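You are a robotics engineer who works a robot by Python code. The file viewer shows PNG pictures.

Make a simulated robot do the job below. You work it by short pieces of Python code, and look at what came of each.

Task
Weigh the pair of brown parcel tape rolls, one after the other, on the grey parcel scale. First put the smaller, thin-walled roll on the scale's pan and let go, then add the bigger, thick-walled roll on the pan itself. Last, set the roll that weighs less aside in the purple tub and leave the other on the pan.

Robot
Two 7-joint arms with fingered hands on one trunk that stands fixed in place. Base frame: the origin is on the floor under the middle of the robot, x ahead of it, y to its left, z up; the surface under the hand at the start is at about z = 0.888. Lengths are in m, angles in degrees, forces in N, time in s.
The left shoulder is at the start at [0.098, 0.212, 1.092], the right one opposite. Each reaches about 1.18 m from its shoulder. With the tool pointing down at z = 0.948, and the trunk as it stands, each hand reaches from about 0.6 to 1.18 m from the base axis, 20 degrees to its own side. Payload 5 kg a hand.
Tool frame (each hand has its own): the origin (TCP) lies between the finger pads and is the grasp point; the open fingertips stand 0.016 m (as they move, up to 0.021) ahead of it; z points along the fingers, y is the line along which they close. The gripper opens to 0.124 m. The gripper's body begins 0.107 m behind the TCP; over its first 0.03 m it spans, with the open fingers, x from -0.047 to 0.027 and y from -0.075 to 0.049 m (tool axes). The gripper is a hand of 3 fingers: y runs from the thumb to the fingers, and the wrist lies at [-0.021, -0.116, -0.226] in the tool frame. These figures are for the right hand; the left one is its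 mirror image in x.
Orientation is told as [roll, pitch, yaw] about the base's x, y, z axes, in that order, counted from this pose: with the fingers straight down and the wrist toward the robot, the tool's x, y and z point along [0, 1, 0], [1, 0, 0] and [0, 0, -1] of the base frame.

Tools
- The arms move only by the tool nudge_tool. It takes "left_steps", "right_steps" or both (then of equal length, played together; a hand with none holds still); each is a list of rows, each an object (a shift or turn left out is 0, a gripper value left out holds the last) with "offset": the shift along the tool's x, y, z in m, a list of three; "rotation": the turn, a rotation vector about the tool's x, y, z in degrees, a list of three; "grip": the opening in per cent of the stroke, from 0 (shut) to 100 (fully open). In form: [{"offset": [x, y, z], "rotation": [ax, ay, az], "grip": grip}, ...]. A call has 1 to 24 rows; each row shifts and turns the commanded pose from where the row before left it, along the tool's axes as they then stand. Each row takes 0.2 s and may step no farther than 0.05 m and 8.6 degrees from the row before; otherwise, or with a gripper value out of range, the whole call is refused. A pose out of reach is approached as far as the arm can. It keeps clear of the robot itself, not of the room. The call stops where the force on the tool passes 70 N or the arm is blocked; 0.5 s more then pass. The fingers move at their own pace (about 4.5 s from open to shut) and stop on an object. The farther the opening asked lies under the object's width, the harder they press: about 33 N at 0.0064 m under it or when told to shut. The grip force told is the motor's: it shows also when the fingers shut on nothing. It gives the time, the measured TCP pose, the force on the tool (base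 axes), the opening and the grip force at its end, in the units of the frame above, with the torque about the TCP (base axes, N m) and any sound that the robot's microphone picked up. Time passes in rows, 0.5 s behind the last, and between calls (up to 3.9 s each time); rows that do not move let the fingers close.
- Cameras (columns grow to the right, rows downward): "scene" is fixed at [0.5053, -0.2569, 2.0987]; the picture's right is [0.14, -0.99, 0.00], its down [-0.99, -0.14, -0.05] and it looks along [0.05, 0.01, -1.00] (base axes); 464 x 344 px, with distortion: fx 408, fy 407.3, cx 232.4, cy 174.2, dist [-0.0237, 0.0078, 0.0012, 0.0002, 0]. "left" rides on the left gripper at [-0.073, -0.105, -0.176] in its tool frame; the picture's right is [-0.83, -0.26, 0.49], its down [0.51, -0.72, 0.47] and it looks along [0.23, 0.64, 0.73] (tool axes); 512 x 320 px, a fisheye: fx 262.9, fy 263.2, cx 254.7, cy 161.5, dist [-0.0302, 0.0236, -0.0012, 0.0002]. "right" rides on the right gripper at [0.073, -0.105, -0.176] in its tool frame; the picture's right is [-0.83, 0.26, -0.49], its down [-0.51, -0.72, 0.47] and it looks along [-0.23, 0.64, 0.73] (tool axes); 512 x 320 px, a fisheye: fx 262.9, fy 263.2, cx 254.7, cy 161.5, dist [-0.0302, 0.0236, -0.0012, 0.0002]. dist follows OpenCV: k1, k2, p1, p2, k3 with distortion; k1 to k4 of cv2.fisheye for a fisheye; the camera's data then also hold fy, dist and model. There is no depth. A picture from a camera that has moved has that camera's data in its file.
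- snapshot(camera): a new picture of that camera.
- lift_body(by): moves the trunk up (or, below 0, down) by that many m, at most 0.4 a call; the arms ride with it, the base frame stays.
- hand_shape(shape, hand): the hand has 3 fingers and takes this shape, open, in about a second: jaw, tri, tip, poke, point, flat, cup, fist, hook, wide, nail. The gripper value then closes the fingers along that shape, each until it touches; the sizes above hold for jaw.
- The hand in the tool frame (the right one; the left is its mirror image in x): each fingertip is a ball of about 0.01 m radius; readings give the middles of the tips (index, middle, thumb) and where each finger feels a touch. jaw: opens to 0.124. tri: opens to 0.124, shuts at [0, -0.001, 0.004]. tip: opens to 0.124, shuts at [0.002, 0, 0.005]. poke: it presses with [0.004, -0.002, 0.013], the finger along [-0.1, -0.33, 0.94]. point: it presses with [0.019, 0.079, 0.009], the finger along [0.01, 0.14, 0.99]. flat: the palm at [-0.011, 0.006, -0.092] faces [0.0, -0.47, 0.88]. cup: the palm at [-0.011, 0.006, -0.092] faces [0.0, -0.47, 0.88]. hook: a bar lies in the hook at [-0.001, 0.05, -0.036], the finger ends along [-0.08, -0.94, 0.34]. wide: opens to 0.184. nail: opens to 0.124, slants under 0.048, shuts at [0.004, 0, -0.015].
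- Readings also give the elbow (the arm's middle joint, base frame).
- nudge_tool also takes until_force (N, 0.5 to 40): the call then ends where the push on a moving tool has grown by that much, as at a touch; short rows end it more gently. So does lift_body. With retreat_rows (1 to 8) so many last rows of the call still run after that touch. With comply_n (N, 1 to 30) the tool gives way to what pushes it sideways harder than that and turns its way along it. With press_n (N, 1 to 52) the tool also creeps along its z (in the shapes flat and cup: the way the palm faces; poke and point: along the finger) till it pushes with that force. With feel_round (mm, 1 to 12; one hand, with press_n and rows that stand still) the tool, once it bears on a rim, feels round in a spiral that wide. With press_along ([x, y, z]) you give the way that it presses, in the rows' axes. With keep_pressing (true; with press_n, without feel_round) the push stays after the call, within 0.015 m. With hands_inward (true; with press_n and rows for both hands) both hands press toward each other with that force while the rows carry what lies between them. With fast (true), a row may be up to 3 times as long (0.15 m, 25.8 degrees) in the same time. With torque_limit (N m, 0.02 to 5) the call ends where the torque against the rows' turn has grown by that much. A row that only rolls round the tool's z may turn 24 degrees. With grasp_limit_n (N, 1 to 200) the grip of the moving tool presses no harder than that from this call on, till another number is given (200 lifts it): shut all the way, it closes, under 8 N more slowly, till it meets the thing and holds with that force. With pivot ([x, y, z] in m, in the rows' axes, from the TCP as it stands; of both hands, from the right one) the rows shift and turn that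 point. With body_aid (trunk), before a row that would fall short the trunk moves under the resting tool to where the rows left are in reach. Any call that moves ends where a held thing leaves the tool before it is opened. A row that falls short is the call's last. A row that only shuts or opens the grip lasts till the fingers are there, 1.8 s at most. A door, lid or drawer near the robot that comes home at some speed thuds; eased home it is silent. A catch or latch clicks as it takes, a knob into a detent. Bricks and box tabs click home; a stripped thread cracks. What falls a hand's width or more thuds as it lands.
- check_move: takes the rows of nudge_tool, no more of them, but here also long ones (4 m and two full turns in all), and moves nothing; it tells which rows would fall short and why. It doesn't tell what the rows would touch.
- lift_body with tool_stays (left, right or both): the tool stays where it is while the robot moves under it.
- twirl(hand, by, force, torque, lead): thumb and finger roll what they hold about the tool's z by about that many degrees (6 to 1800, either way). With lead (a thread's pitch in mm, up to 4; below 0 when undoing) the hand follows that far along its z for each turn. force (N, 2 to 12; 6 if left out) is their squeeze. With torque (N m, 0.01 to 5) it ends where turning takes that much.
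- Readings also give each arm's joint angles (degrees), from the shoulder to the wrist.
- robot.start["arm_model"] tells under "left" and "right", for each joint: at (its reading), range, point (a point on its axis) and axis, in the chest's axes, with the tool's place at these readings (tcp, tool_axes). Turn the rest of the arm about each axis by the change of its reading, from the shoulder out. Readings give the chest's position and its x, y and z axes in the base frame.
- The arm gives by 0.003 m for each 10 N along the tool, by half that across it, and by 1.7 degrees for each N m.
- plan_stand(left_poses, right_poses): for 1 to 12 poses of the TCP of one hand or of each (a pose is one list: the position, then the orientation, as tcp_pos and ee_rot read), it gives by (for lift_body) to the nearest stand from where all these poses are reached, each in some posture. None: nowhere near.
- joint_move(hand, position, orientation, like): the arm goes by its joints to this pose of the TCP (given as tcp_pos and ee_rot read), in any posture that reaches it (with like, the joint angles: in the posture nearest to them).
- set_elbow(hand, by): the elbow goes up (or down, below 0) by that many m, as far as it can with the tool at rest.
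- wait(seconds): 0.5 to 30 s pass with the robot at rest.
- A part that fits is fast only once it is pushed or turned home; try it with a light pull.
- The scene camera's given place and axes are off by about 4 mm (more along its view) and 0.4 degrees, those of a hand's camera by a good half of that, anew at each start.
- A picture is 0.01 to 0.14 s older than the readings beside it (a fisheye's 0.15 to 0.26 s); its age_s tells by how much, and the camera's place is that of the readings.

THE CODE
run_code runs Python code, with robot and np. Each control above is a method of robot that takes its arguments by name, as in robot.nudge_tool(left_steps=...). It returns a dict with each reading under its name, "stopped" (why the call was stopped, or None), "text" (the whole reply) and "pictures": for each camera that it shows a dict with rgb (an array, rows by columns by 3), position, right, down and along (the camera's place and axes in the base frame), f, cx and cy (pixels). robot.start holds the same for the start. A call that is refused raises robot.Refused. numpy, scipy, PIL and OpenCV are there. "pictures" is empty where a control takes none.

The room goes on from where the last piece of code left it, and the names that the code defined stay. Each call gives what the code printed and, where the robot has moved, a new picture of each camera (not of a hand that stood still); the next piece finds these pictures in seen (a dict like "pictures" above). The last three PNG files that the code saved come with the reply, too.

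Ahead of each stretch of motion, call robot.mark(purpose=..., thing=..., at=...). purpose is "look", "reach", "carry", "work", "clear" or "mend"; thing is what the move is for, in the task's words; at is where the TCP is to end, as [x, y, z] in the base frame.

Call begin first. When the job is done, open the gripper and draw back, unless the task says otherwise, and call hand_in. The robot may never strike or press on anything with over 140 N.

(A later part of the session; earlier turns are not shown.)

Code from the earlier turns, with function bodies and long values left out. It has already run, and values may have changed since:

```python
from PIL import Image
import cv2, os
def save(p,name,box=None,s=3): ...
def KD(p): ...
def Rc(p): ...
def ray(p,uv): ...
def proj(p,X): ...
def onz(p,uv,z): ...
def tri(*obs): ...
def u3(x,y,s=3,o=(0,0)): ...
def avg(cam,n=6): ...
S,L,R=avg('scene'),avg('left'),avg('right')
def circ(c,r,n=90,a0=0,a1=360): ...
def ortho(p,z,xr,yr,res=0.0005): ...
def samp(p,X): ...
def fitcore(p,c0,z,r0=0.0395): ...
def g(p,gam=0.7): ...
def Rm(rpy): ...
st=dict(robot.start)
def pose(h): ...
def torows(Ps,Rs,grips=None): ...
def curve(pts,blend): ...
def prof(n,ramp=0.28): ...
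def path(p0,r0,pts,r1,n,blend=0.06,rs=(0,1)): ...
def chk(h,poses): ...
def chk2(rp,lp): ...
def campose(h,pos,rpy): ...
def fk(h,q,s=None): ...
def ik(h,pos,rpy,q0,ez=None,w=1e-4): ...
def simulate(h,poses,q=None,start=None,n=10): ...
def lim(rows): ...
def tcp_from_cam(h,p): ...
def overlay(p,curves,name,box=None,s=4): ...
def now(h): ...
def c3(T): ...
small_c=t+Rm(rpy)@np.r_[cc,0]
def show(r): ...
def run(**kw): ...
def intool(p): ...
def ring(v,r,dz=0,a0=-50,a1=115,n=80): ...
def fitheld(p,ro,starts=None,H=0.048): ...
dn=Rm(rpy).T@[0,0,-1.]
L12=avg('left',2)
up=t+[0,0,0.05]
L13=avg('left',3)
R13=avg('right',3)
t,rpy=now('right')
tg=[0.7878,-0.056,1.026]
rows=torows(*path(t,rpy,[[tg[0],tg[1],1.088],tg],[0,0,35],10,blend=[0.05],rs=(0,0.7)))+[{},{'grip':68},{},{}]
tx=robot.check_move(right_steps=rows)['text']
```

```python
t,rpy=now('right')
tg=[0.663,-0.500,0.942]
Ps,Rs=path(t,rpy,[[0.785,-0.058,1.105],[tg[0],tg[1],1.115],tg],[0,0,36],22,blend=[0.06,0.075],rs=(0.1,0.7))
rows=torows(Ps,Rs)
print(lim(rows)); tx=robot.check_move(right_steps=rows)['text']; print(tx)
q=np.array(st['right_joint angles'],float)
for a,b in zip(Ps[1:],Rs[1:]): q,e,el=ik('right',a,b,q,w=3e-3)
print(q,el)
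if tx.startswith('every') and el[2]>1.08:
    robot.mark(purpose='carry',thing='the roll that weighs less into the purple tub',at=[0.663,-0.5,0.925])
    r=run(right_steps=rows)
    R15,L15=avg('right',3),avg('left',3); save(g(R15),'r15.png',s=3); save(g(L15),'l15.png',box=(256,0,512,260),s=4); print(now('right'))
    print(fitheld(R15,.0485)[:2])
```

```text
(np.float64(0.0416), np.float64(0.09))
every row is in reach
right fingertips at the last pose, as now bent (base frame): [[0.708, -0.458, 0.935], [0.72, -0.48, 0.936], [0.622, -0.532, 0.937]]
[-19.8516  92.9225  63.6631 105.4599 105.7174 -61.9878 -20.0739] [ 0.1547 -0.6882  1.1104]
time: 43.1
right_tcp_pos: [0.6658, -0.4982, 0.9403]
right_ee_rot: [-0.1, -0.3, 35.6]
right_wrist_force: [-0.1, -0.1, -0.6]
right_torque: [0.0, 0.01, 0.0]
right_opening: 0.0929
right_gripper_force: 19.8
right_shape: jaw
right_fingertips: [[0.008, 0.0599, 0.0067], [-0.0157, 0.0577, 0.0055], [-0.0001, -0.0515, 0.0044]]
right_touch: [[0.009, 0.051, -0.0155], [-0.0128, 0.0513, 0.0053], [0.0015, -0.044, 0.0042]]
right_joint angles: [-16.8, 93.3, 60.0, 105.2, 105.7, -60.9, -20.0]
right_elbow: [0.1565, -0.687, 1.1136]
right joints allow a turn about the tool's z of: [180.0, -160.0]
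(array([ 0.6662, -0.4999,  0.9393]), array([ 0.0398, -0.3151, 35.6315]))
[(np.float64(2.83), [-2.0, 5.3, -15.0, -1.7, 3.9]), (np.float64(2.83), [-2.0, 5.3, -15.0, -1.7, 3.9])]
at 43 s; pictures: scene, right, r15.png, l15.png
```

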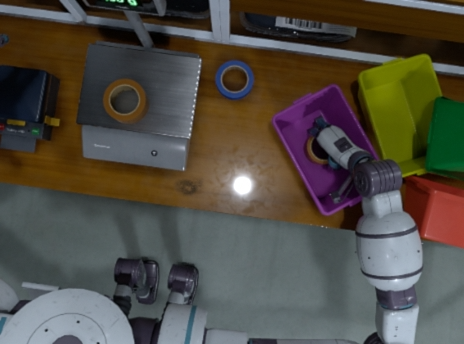

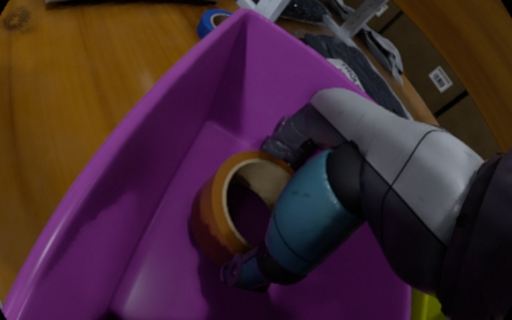

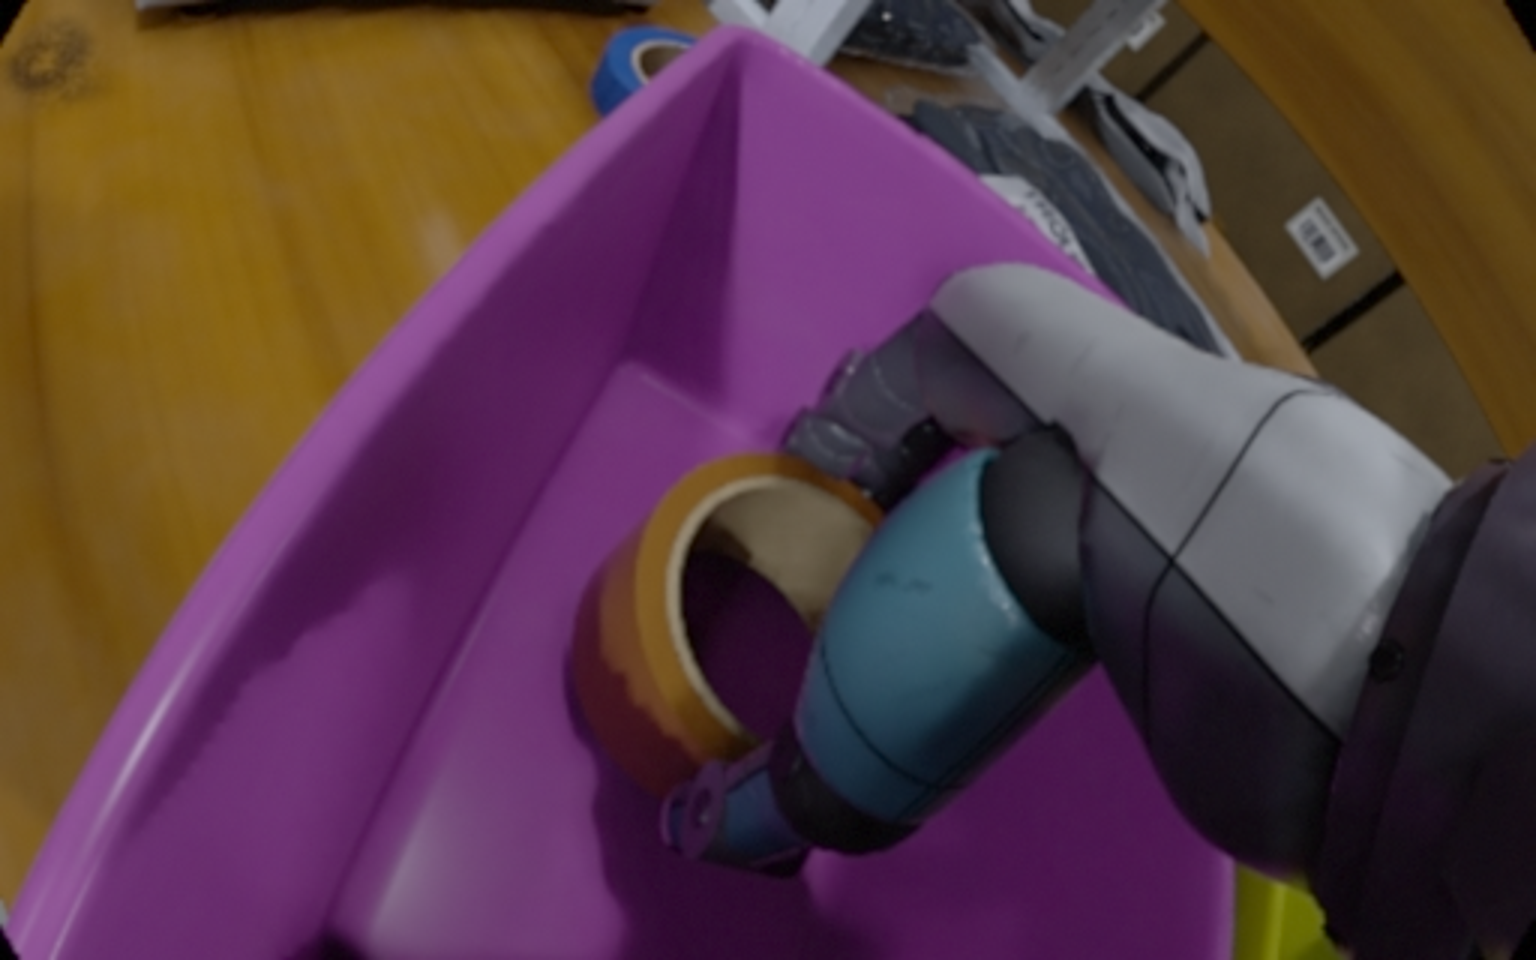

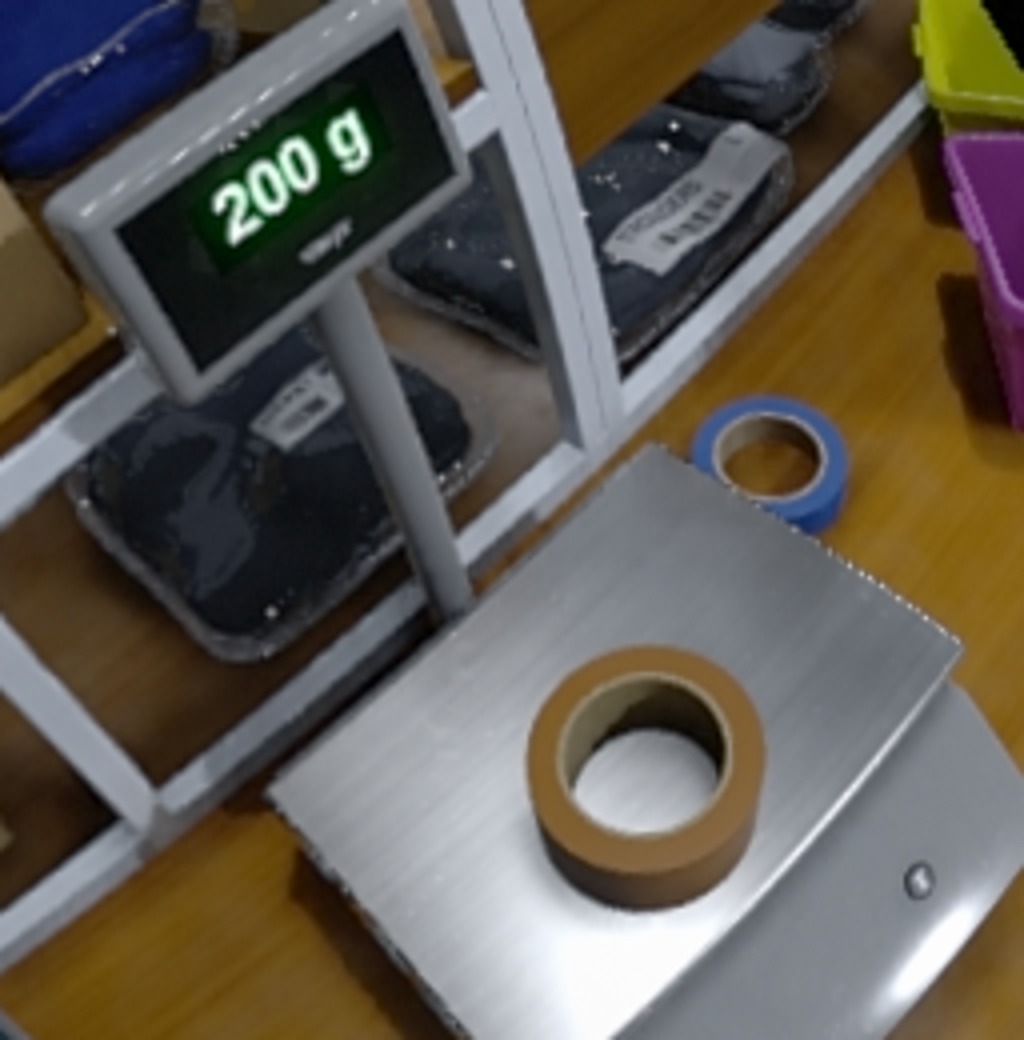

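```python
t,rpy=now('right'); Rr=Rm(rpy)
print([ (Rr.T@(onz(R15,u3(*q),0.892)-t)) for q in ((626,362),(480,605),(330,930))])
rows=[{'offset':[0.001,0,0.005]},{'offset':[0.001,0,0.004]}]+[{'offset':[0,0,0.0015]}]*10
r=run(right_steps=rows,until_force=2.5)
print(now('right'))
```

```text
[array([0.0716, 0.1085, 0.0479]), array([ 0.0733, -0.0092,  0.0473]), array([ 0.071 , -0.1157,  0.0467])]
time: 45.3
right_tcp_pos: [0.6625, -0.4976, 0.9253]
right_ee_rot: [-0.2, -0.2, 35.6]
right_wrist_force: [0.2, -0.6, 0.1]
right_torque: [-0.02, 0.03, 0.01]
right_opening: 0.0928
right_gripper_force: 19.7
right_shape: jaw
right_fingertips: [[0.008, 0.0599, 0.0067], [-0.0157, 0.0577, 0.0055], [-0.0001, -0.0515, 0.0044]]
right_touch: [[0.0091, 0.051, -0.0162], [-0.0144, 0.0501, 0.0055], [0.0016, -0.0444, 0.0044]]
right_joint angles: [-17.2, 92.7, 59.0, 106.1, 104.9, -59.7, -20.0]
right_elbow: [0.1511, -0.6876, 1.1109]
right joints allow a turn about the tool's z of: [180.0, -160.0]
stopped in row 9 (right hand): the force on the tool changed by as much as was asked; the commanded pose now lies on the row's line, as far along as the tool got
(array([ 0.6632, -0.4976,  0.9242]), array([-0.1354, -0.1549, 35.6929]))
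at 45 s; pictures: scene, right
```

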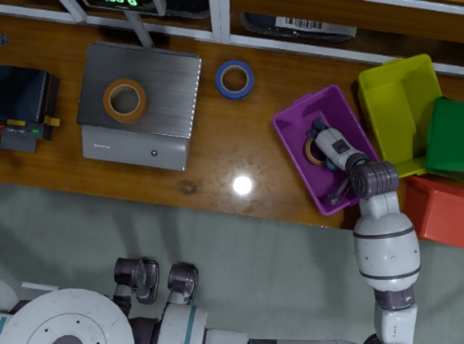

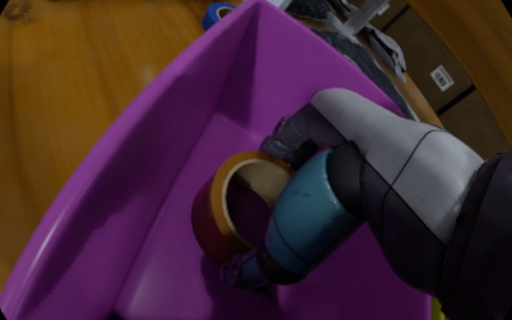

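```python
t,rpy=now('right'); up=[0.645,-0.52,1.17]
rows=[{'grip':100},{}]+torows(*path(t,rpy,[[t[0],t[1],1.07],up],rpy,10,blend=[0.06]))
print(lim(rows)); tx=robot.check_move(right_steps=rows)['text']; print(tx)
if tx.startswith('every'):
    robot.mark(purpose='clear',thing='the lighter roll in the purple tub',at=up)
    r=run(right_steps=rows)
    S16,R16,L16=avg('scene',4),avg('right',3),avg('left',3)
    save(g(R16),'r16.png',s=2.5); save(g(L16),'l16.png',box=(256,0,512,320),s=3)
    im=np.hstack([g(S16)['rgb'],np.clip(128+2*(S16['rgb']-S['rgb']),0,255)]).astype(np.uint8)[:250]
    Image.fromarray(cv2.resize(im,None,fx=2,fy=2,interpolation=cv2.INTER_CUBIC)).save('sdiff.png')
    print('blue',fitcore(S16,(0.846,-0.218),0.912))
```

```text
(np.float64(0.0345), np.float64(0.0))
every row is in reach
right fingertips at the last pose, as now bent (base frame): [[0.689, -0.48, 1.165], [0.702, -0.501, 1.166], [0.603, -0.552, 1.167]]
time: 49.4
right_tcp_pos: [0.6446, -0.522, 1.1691]
right_ee_rot: [-0.1, -0.3, 35.6]
right_wrist_force: [0.3, 0.3, 0.3]
right_torque: [0.02, 0.0, 0.04]
right_opening: 0.1164
right_gripper_force: 0.0
right_shape: jaw
right_fingertips: [[0.0091, 0.0708, 0.0045], [-0.0146, 0.0719, 0.0052], [0.0, -0.0732, 0.0021]]
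right_joint angles: [-4.0, 100.3, 70.2, 94.0, 113.2, -83.3, -17.6]
right_elbow: [0.1821, -0.6757, 1.1768]
right joints allow a turn about the tool's z of: [190.0, -100.0]
blue (array([ 0.8507, -0.2137,  0.0397]), np.float64(44.5))
at 50 s; pictures: scene, right, r16.png, l16.png, sdiff.png
```

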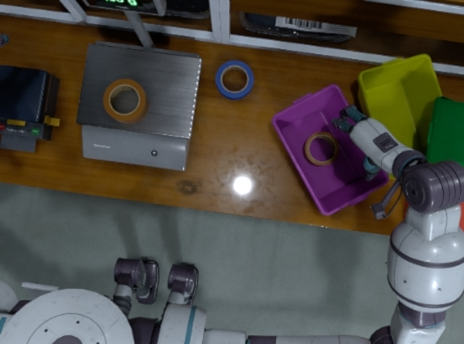

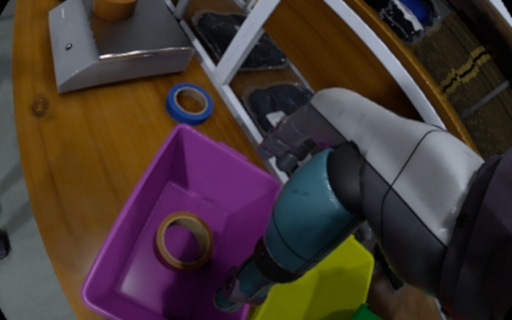

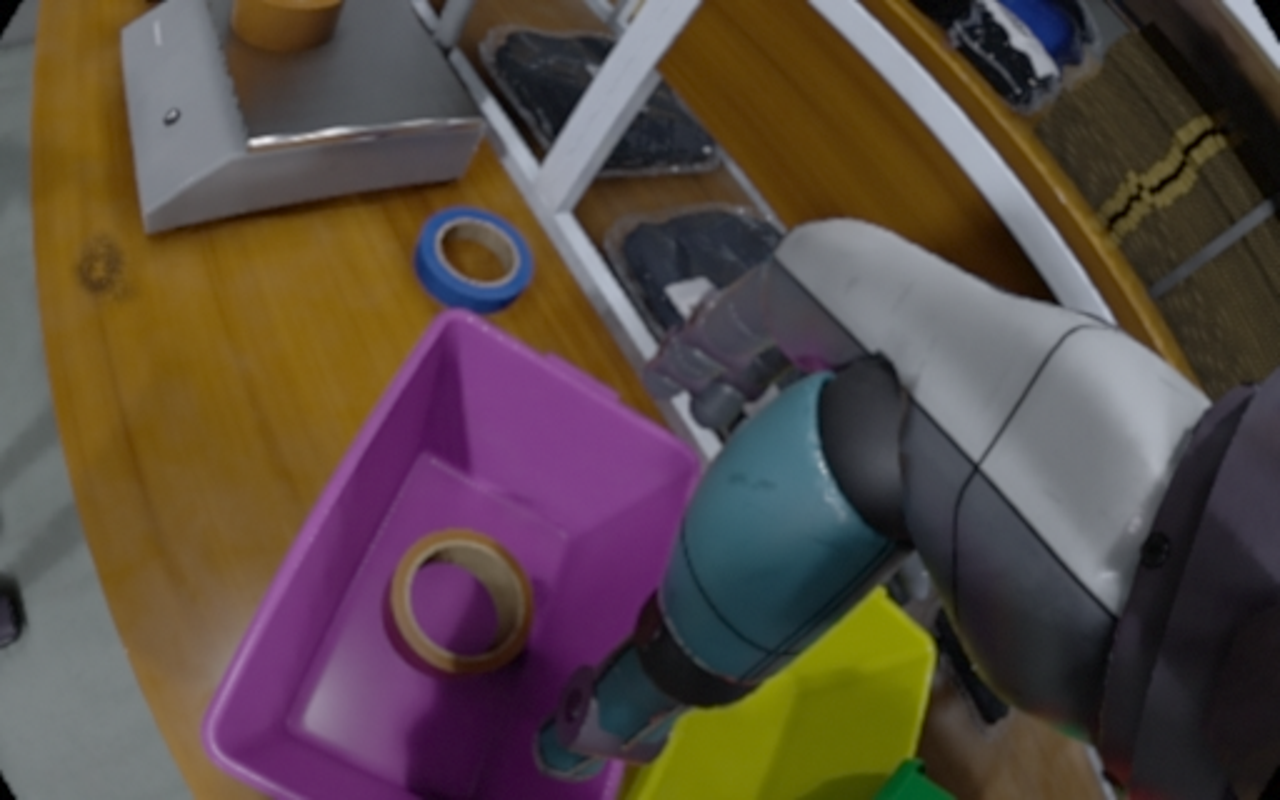

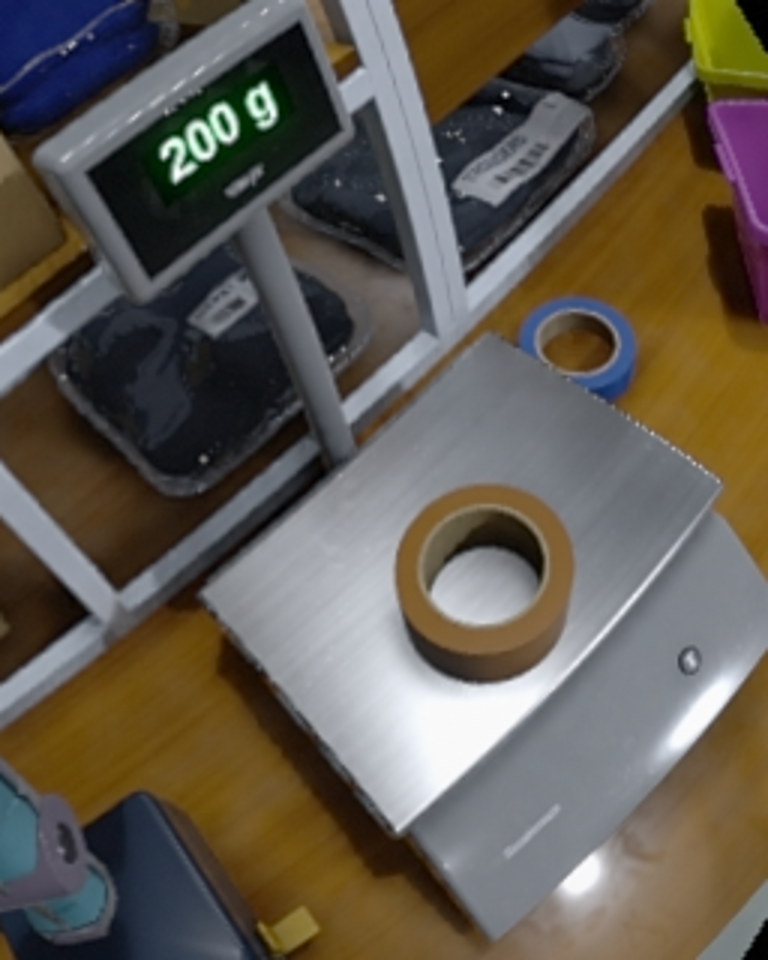

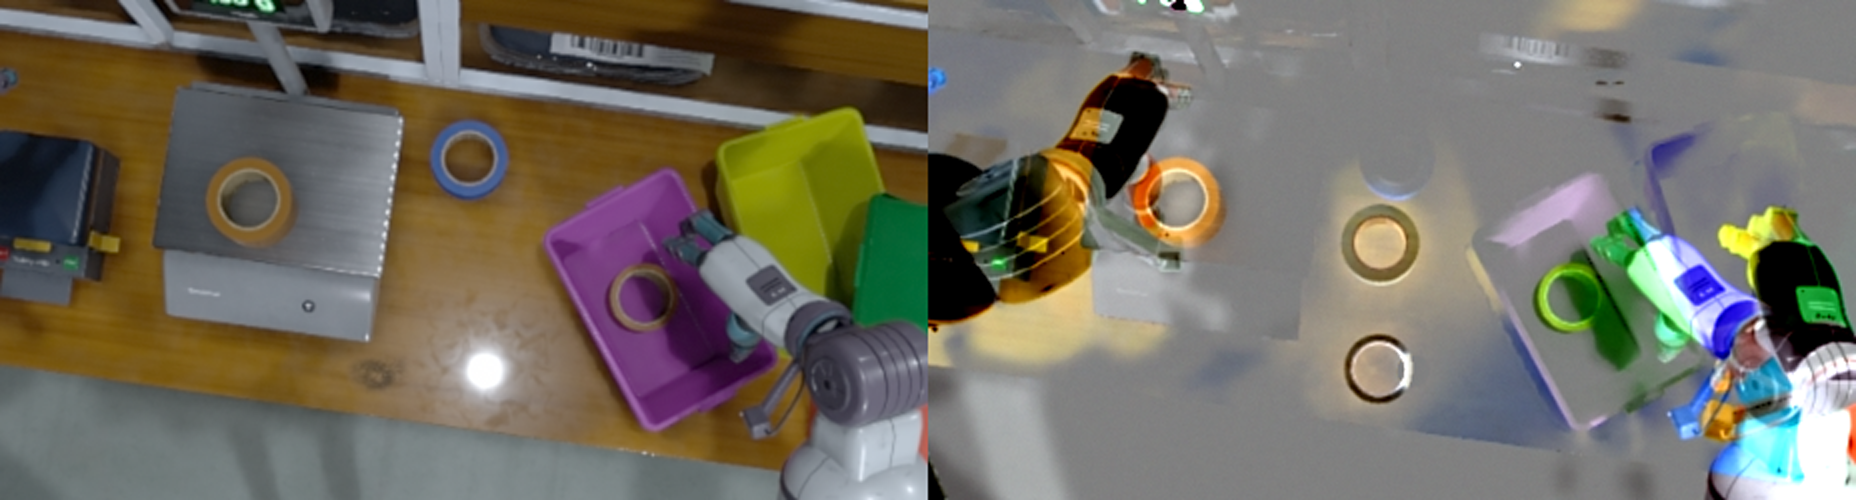

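Request:
hand_in()

```text
Handed in.
```

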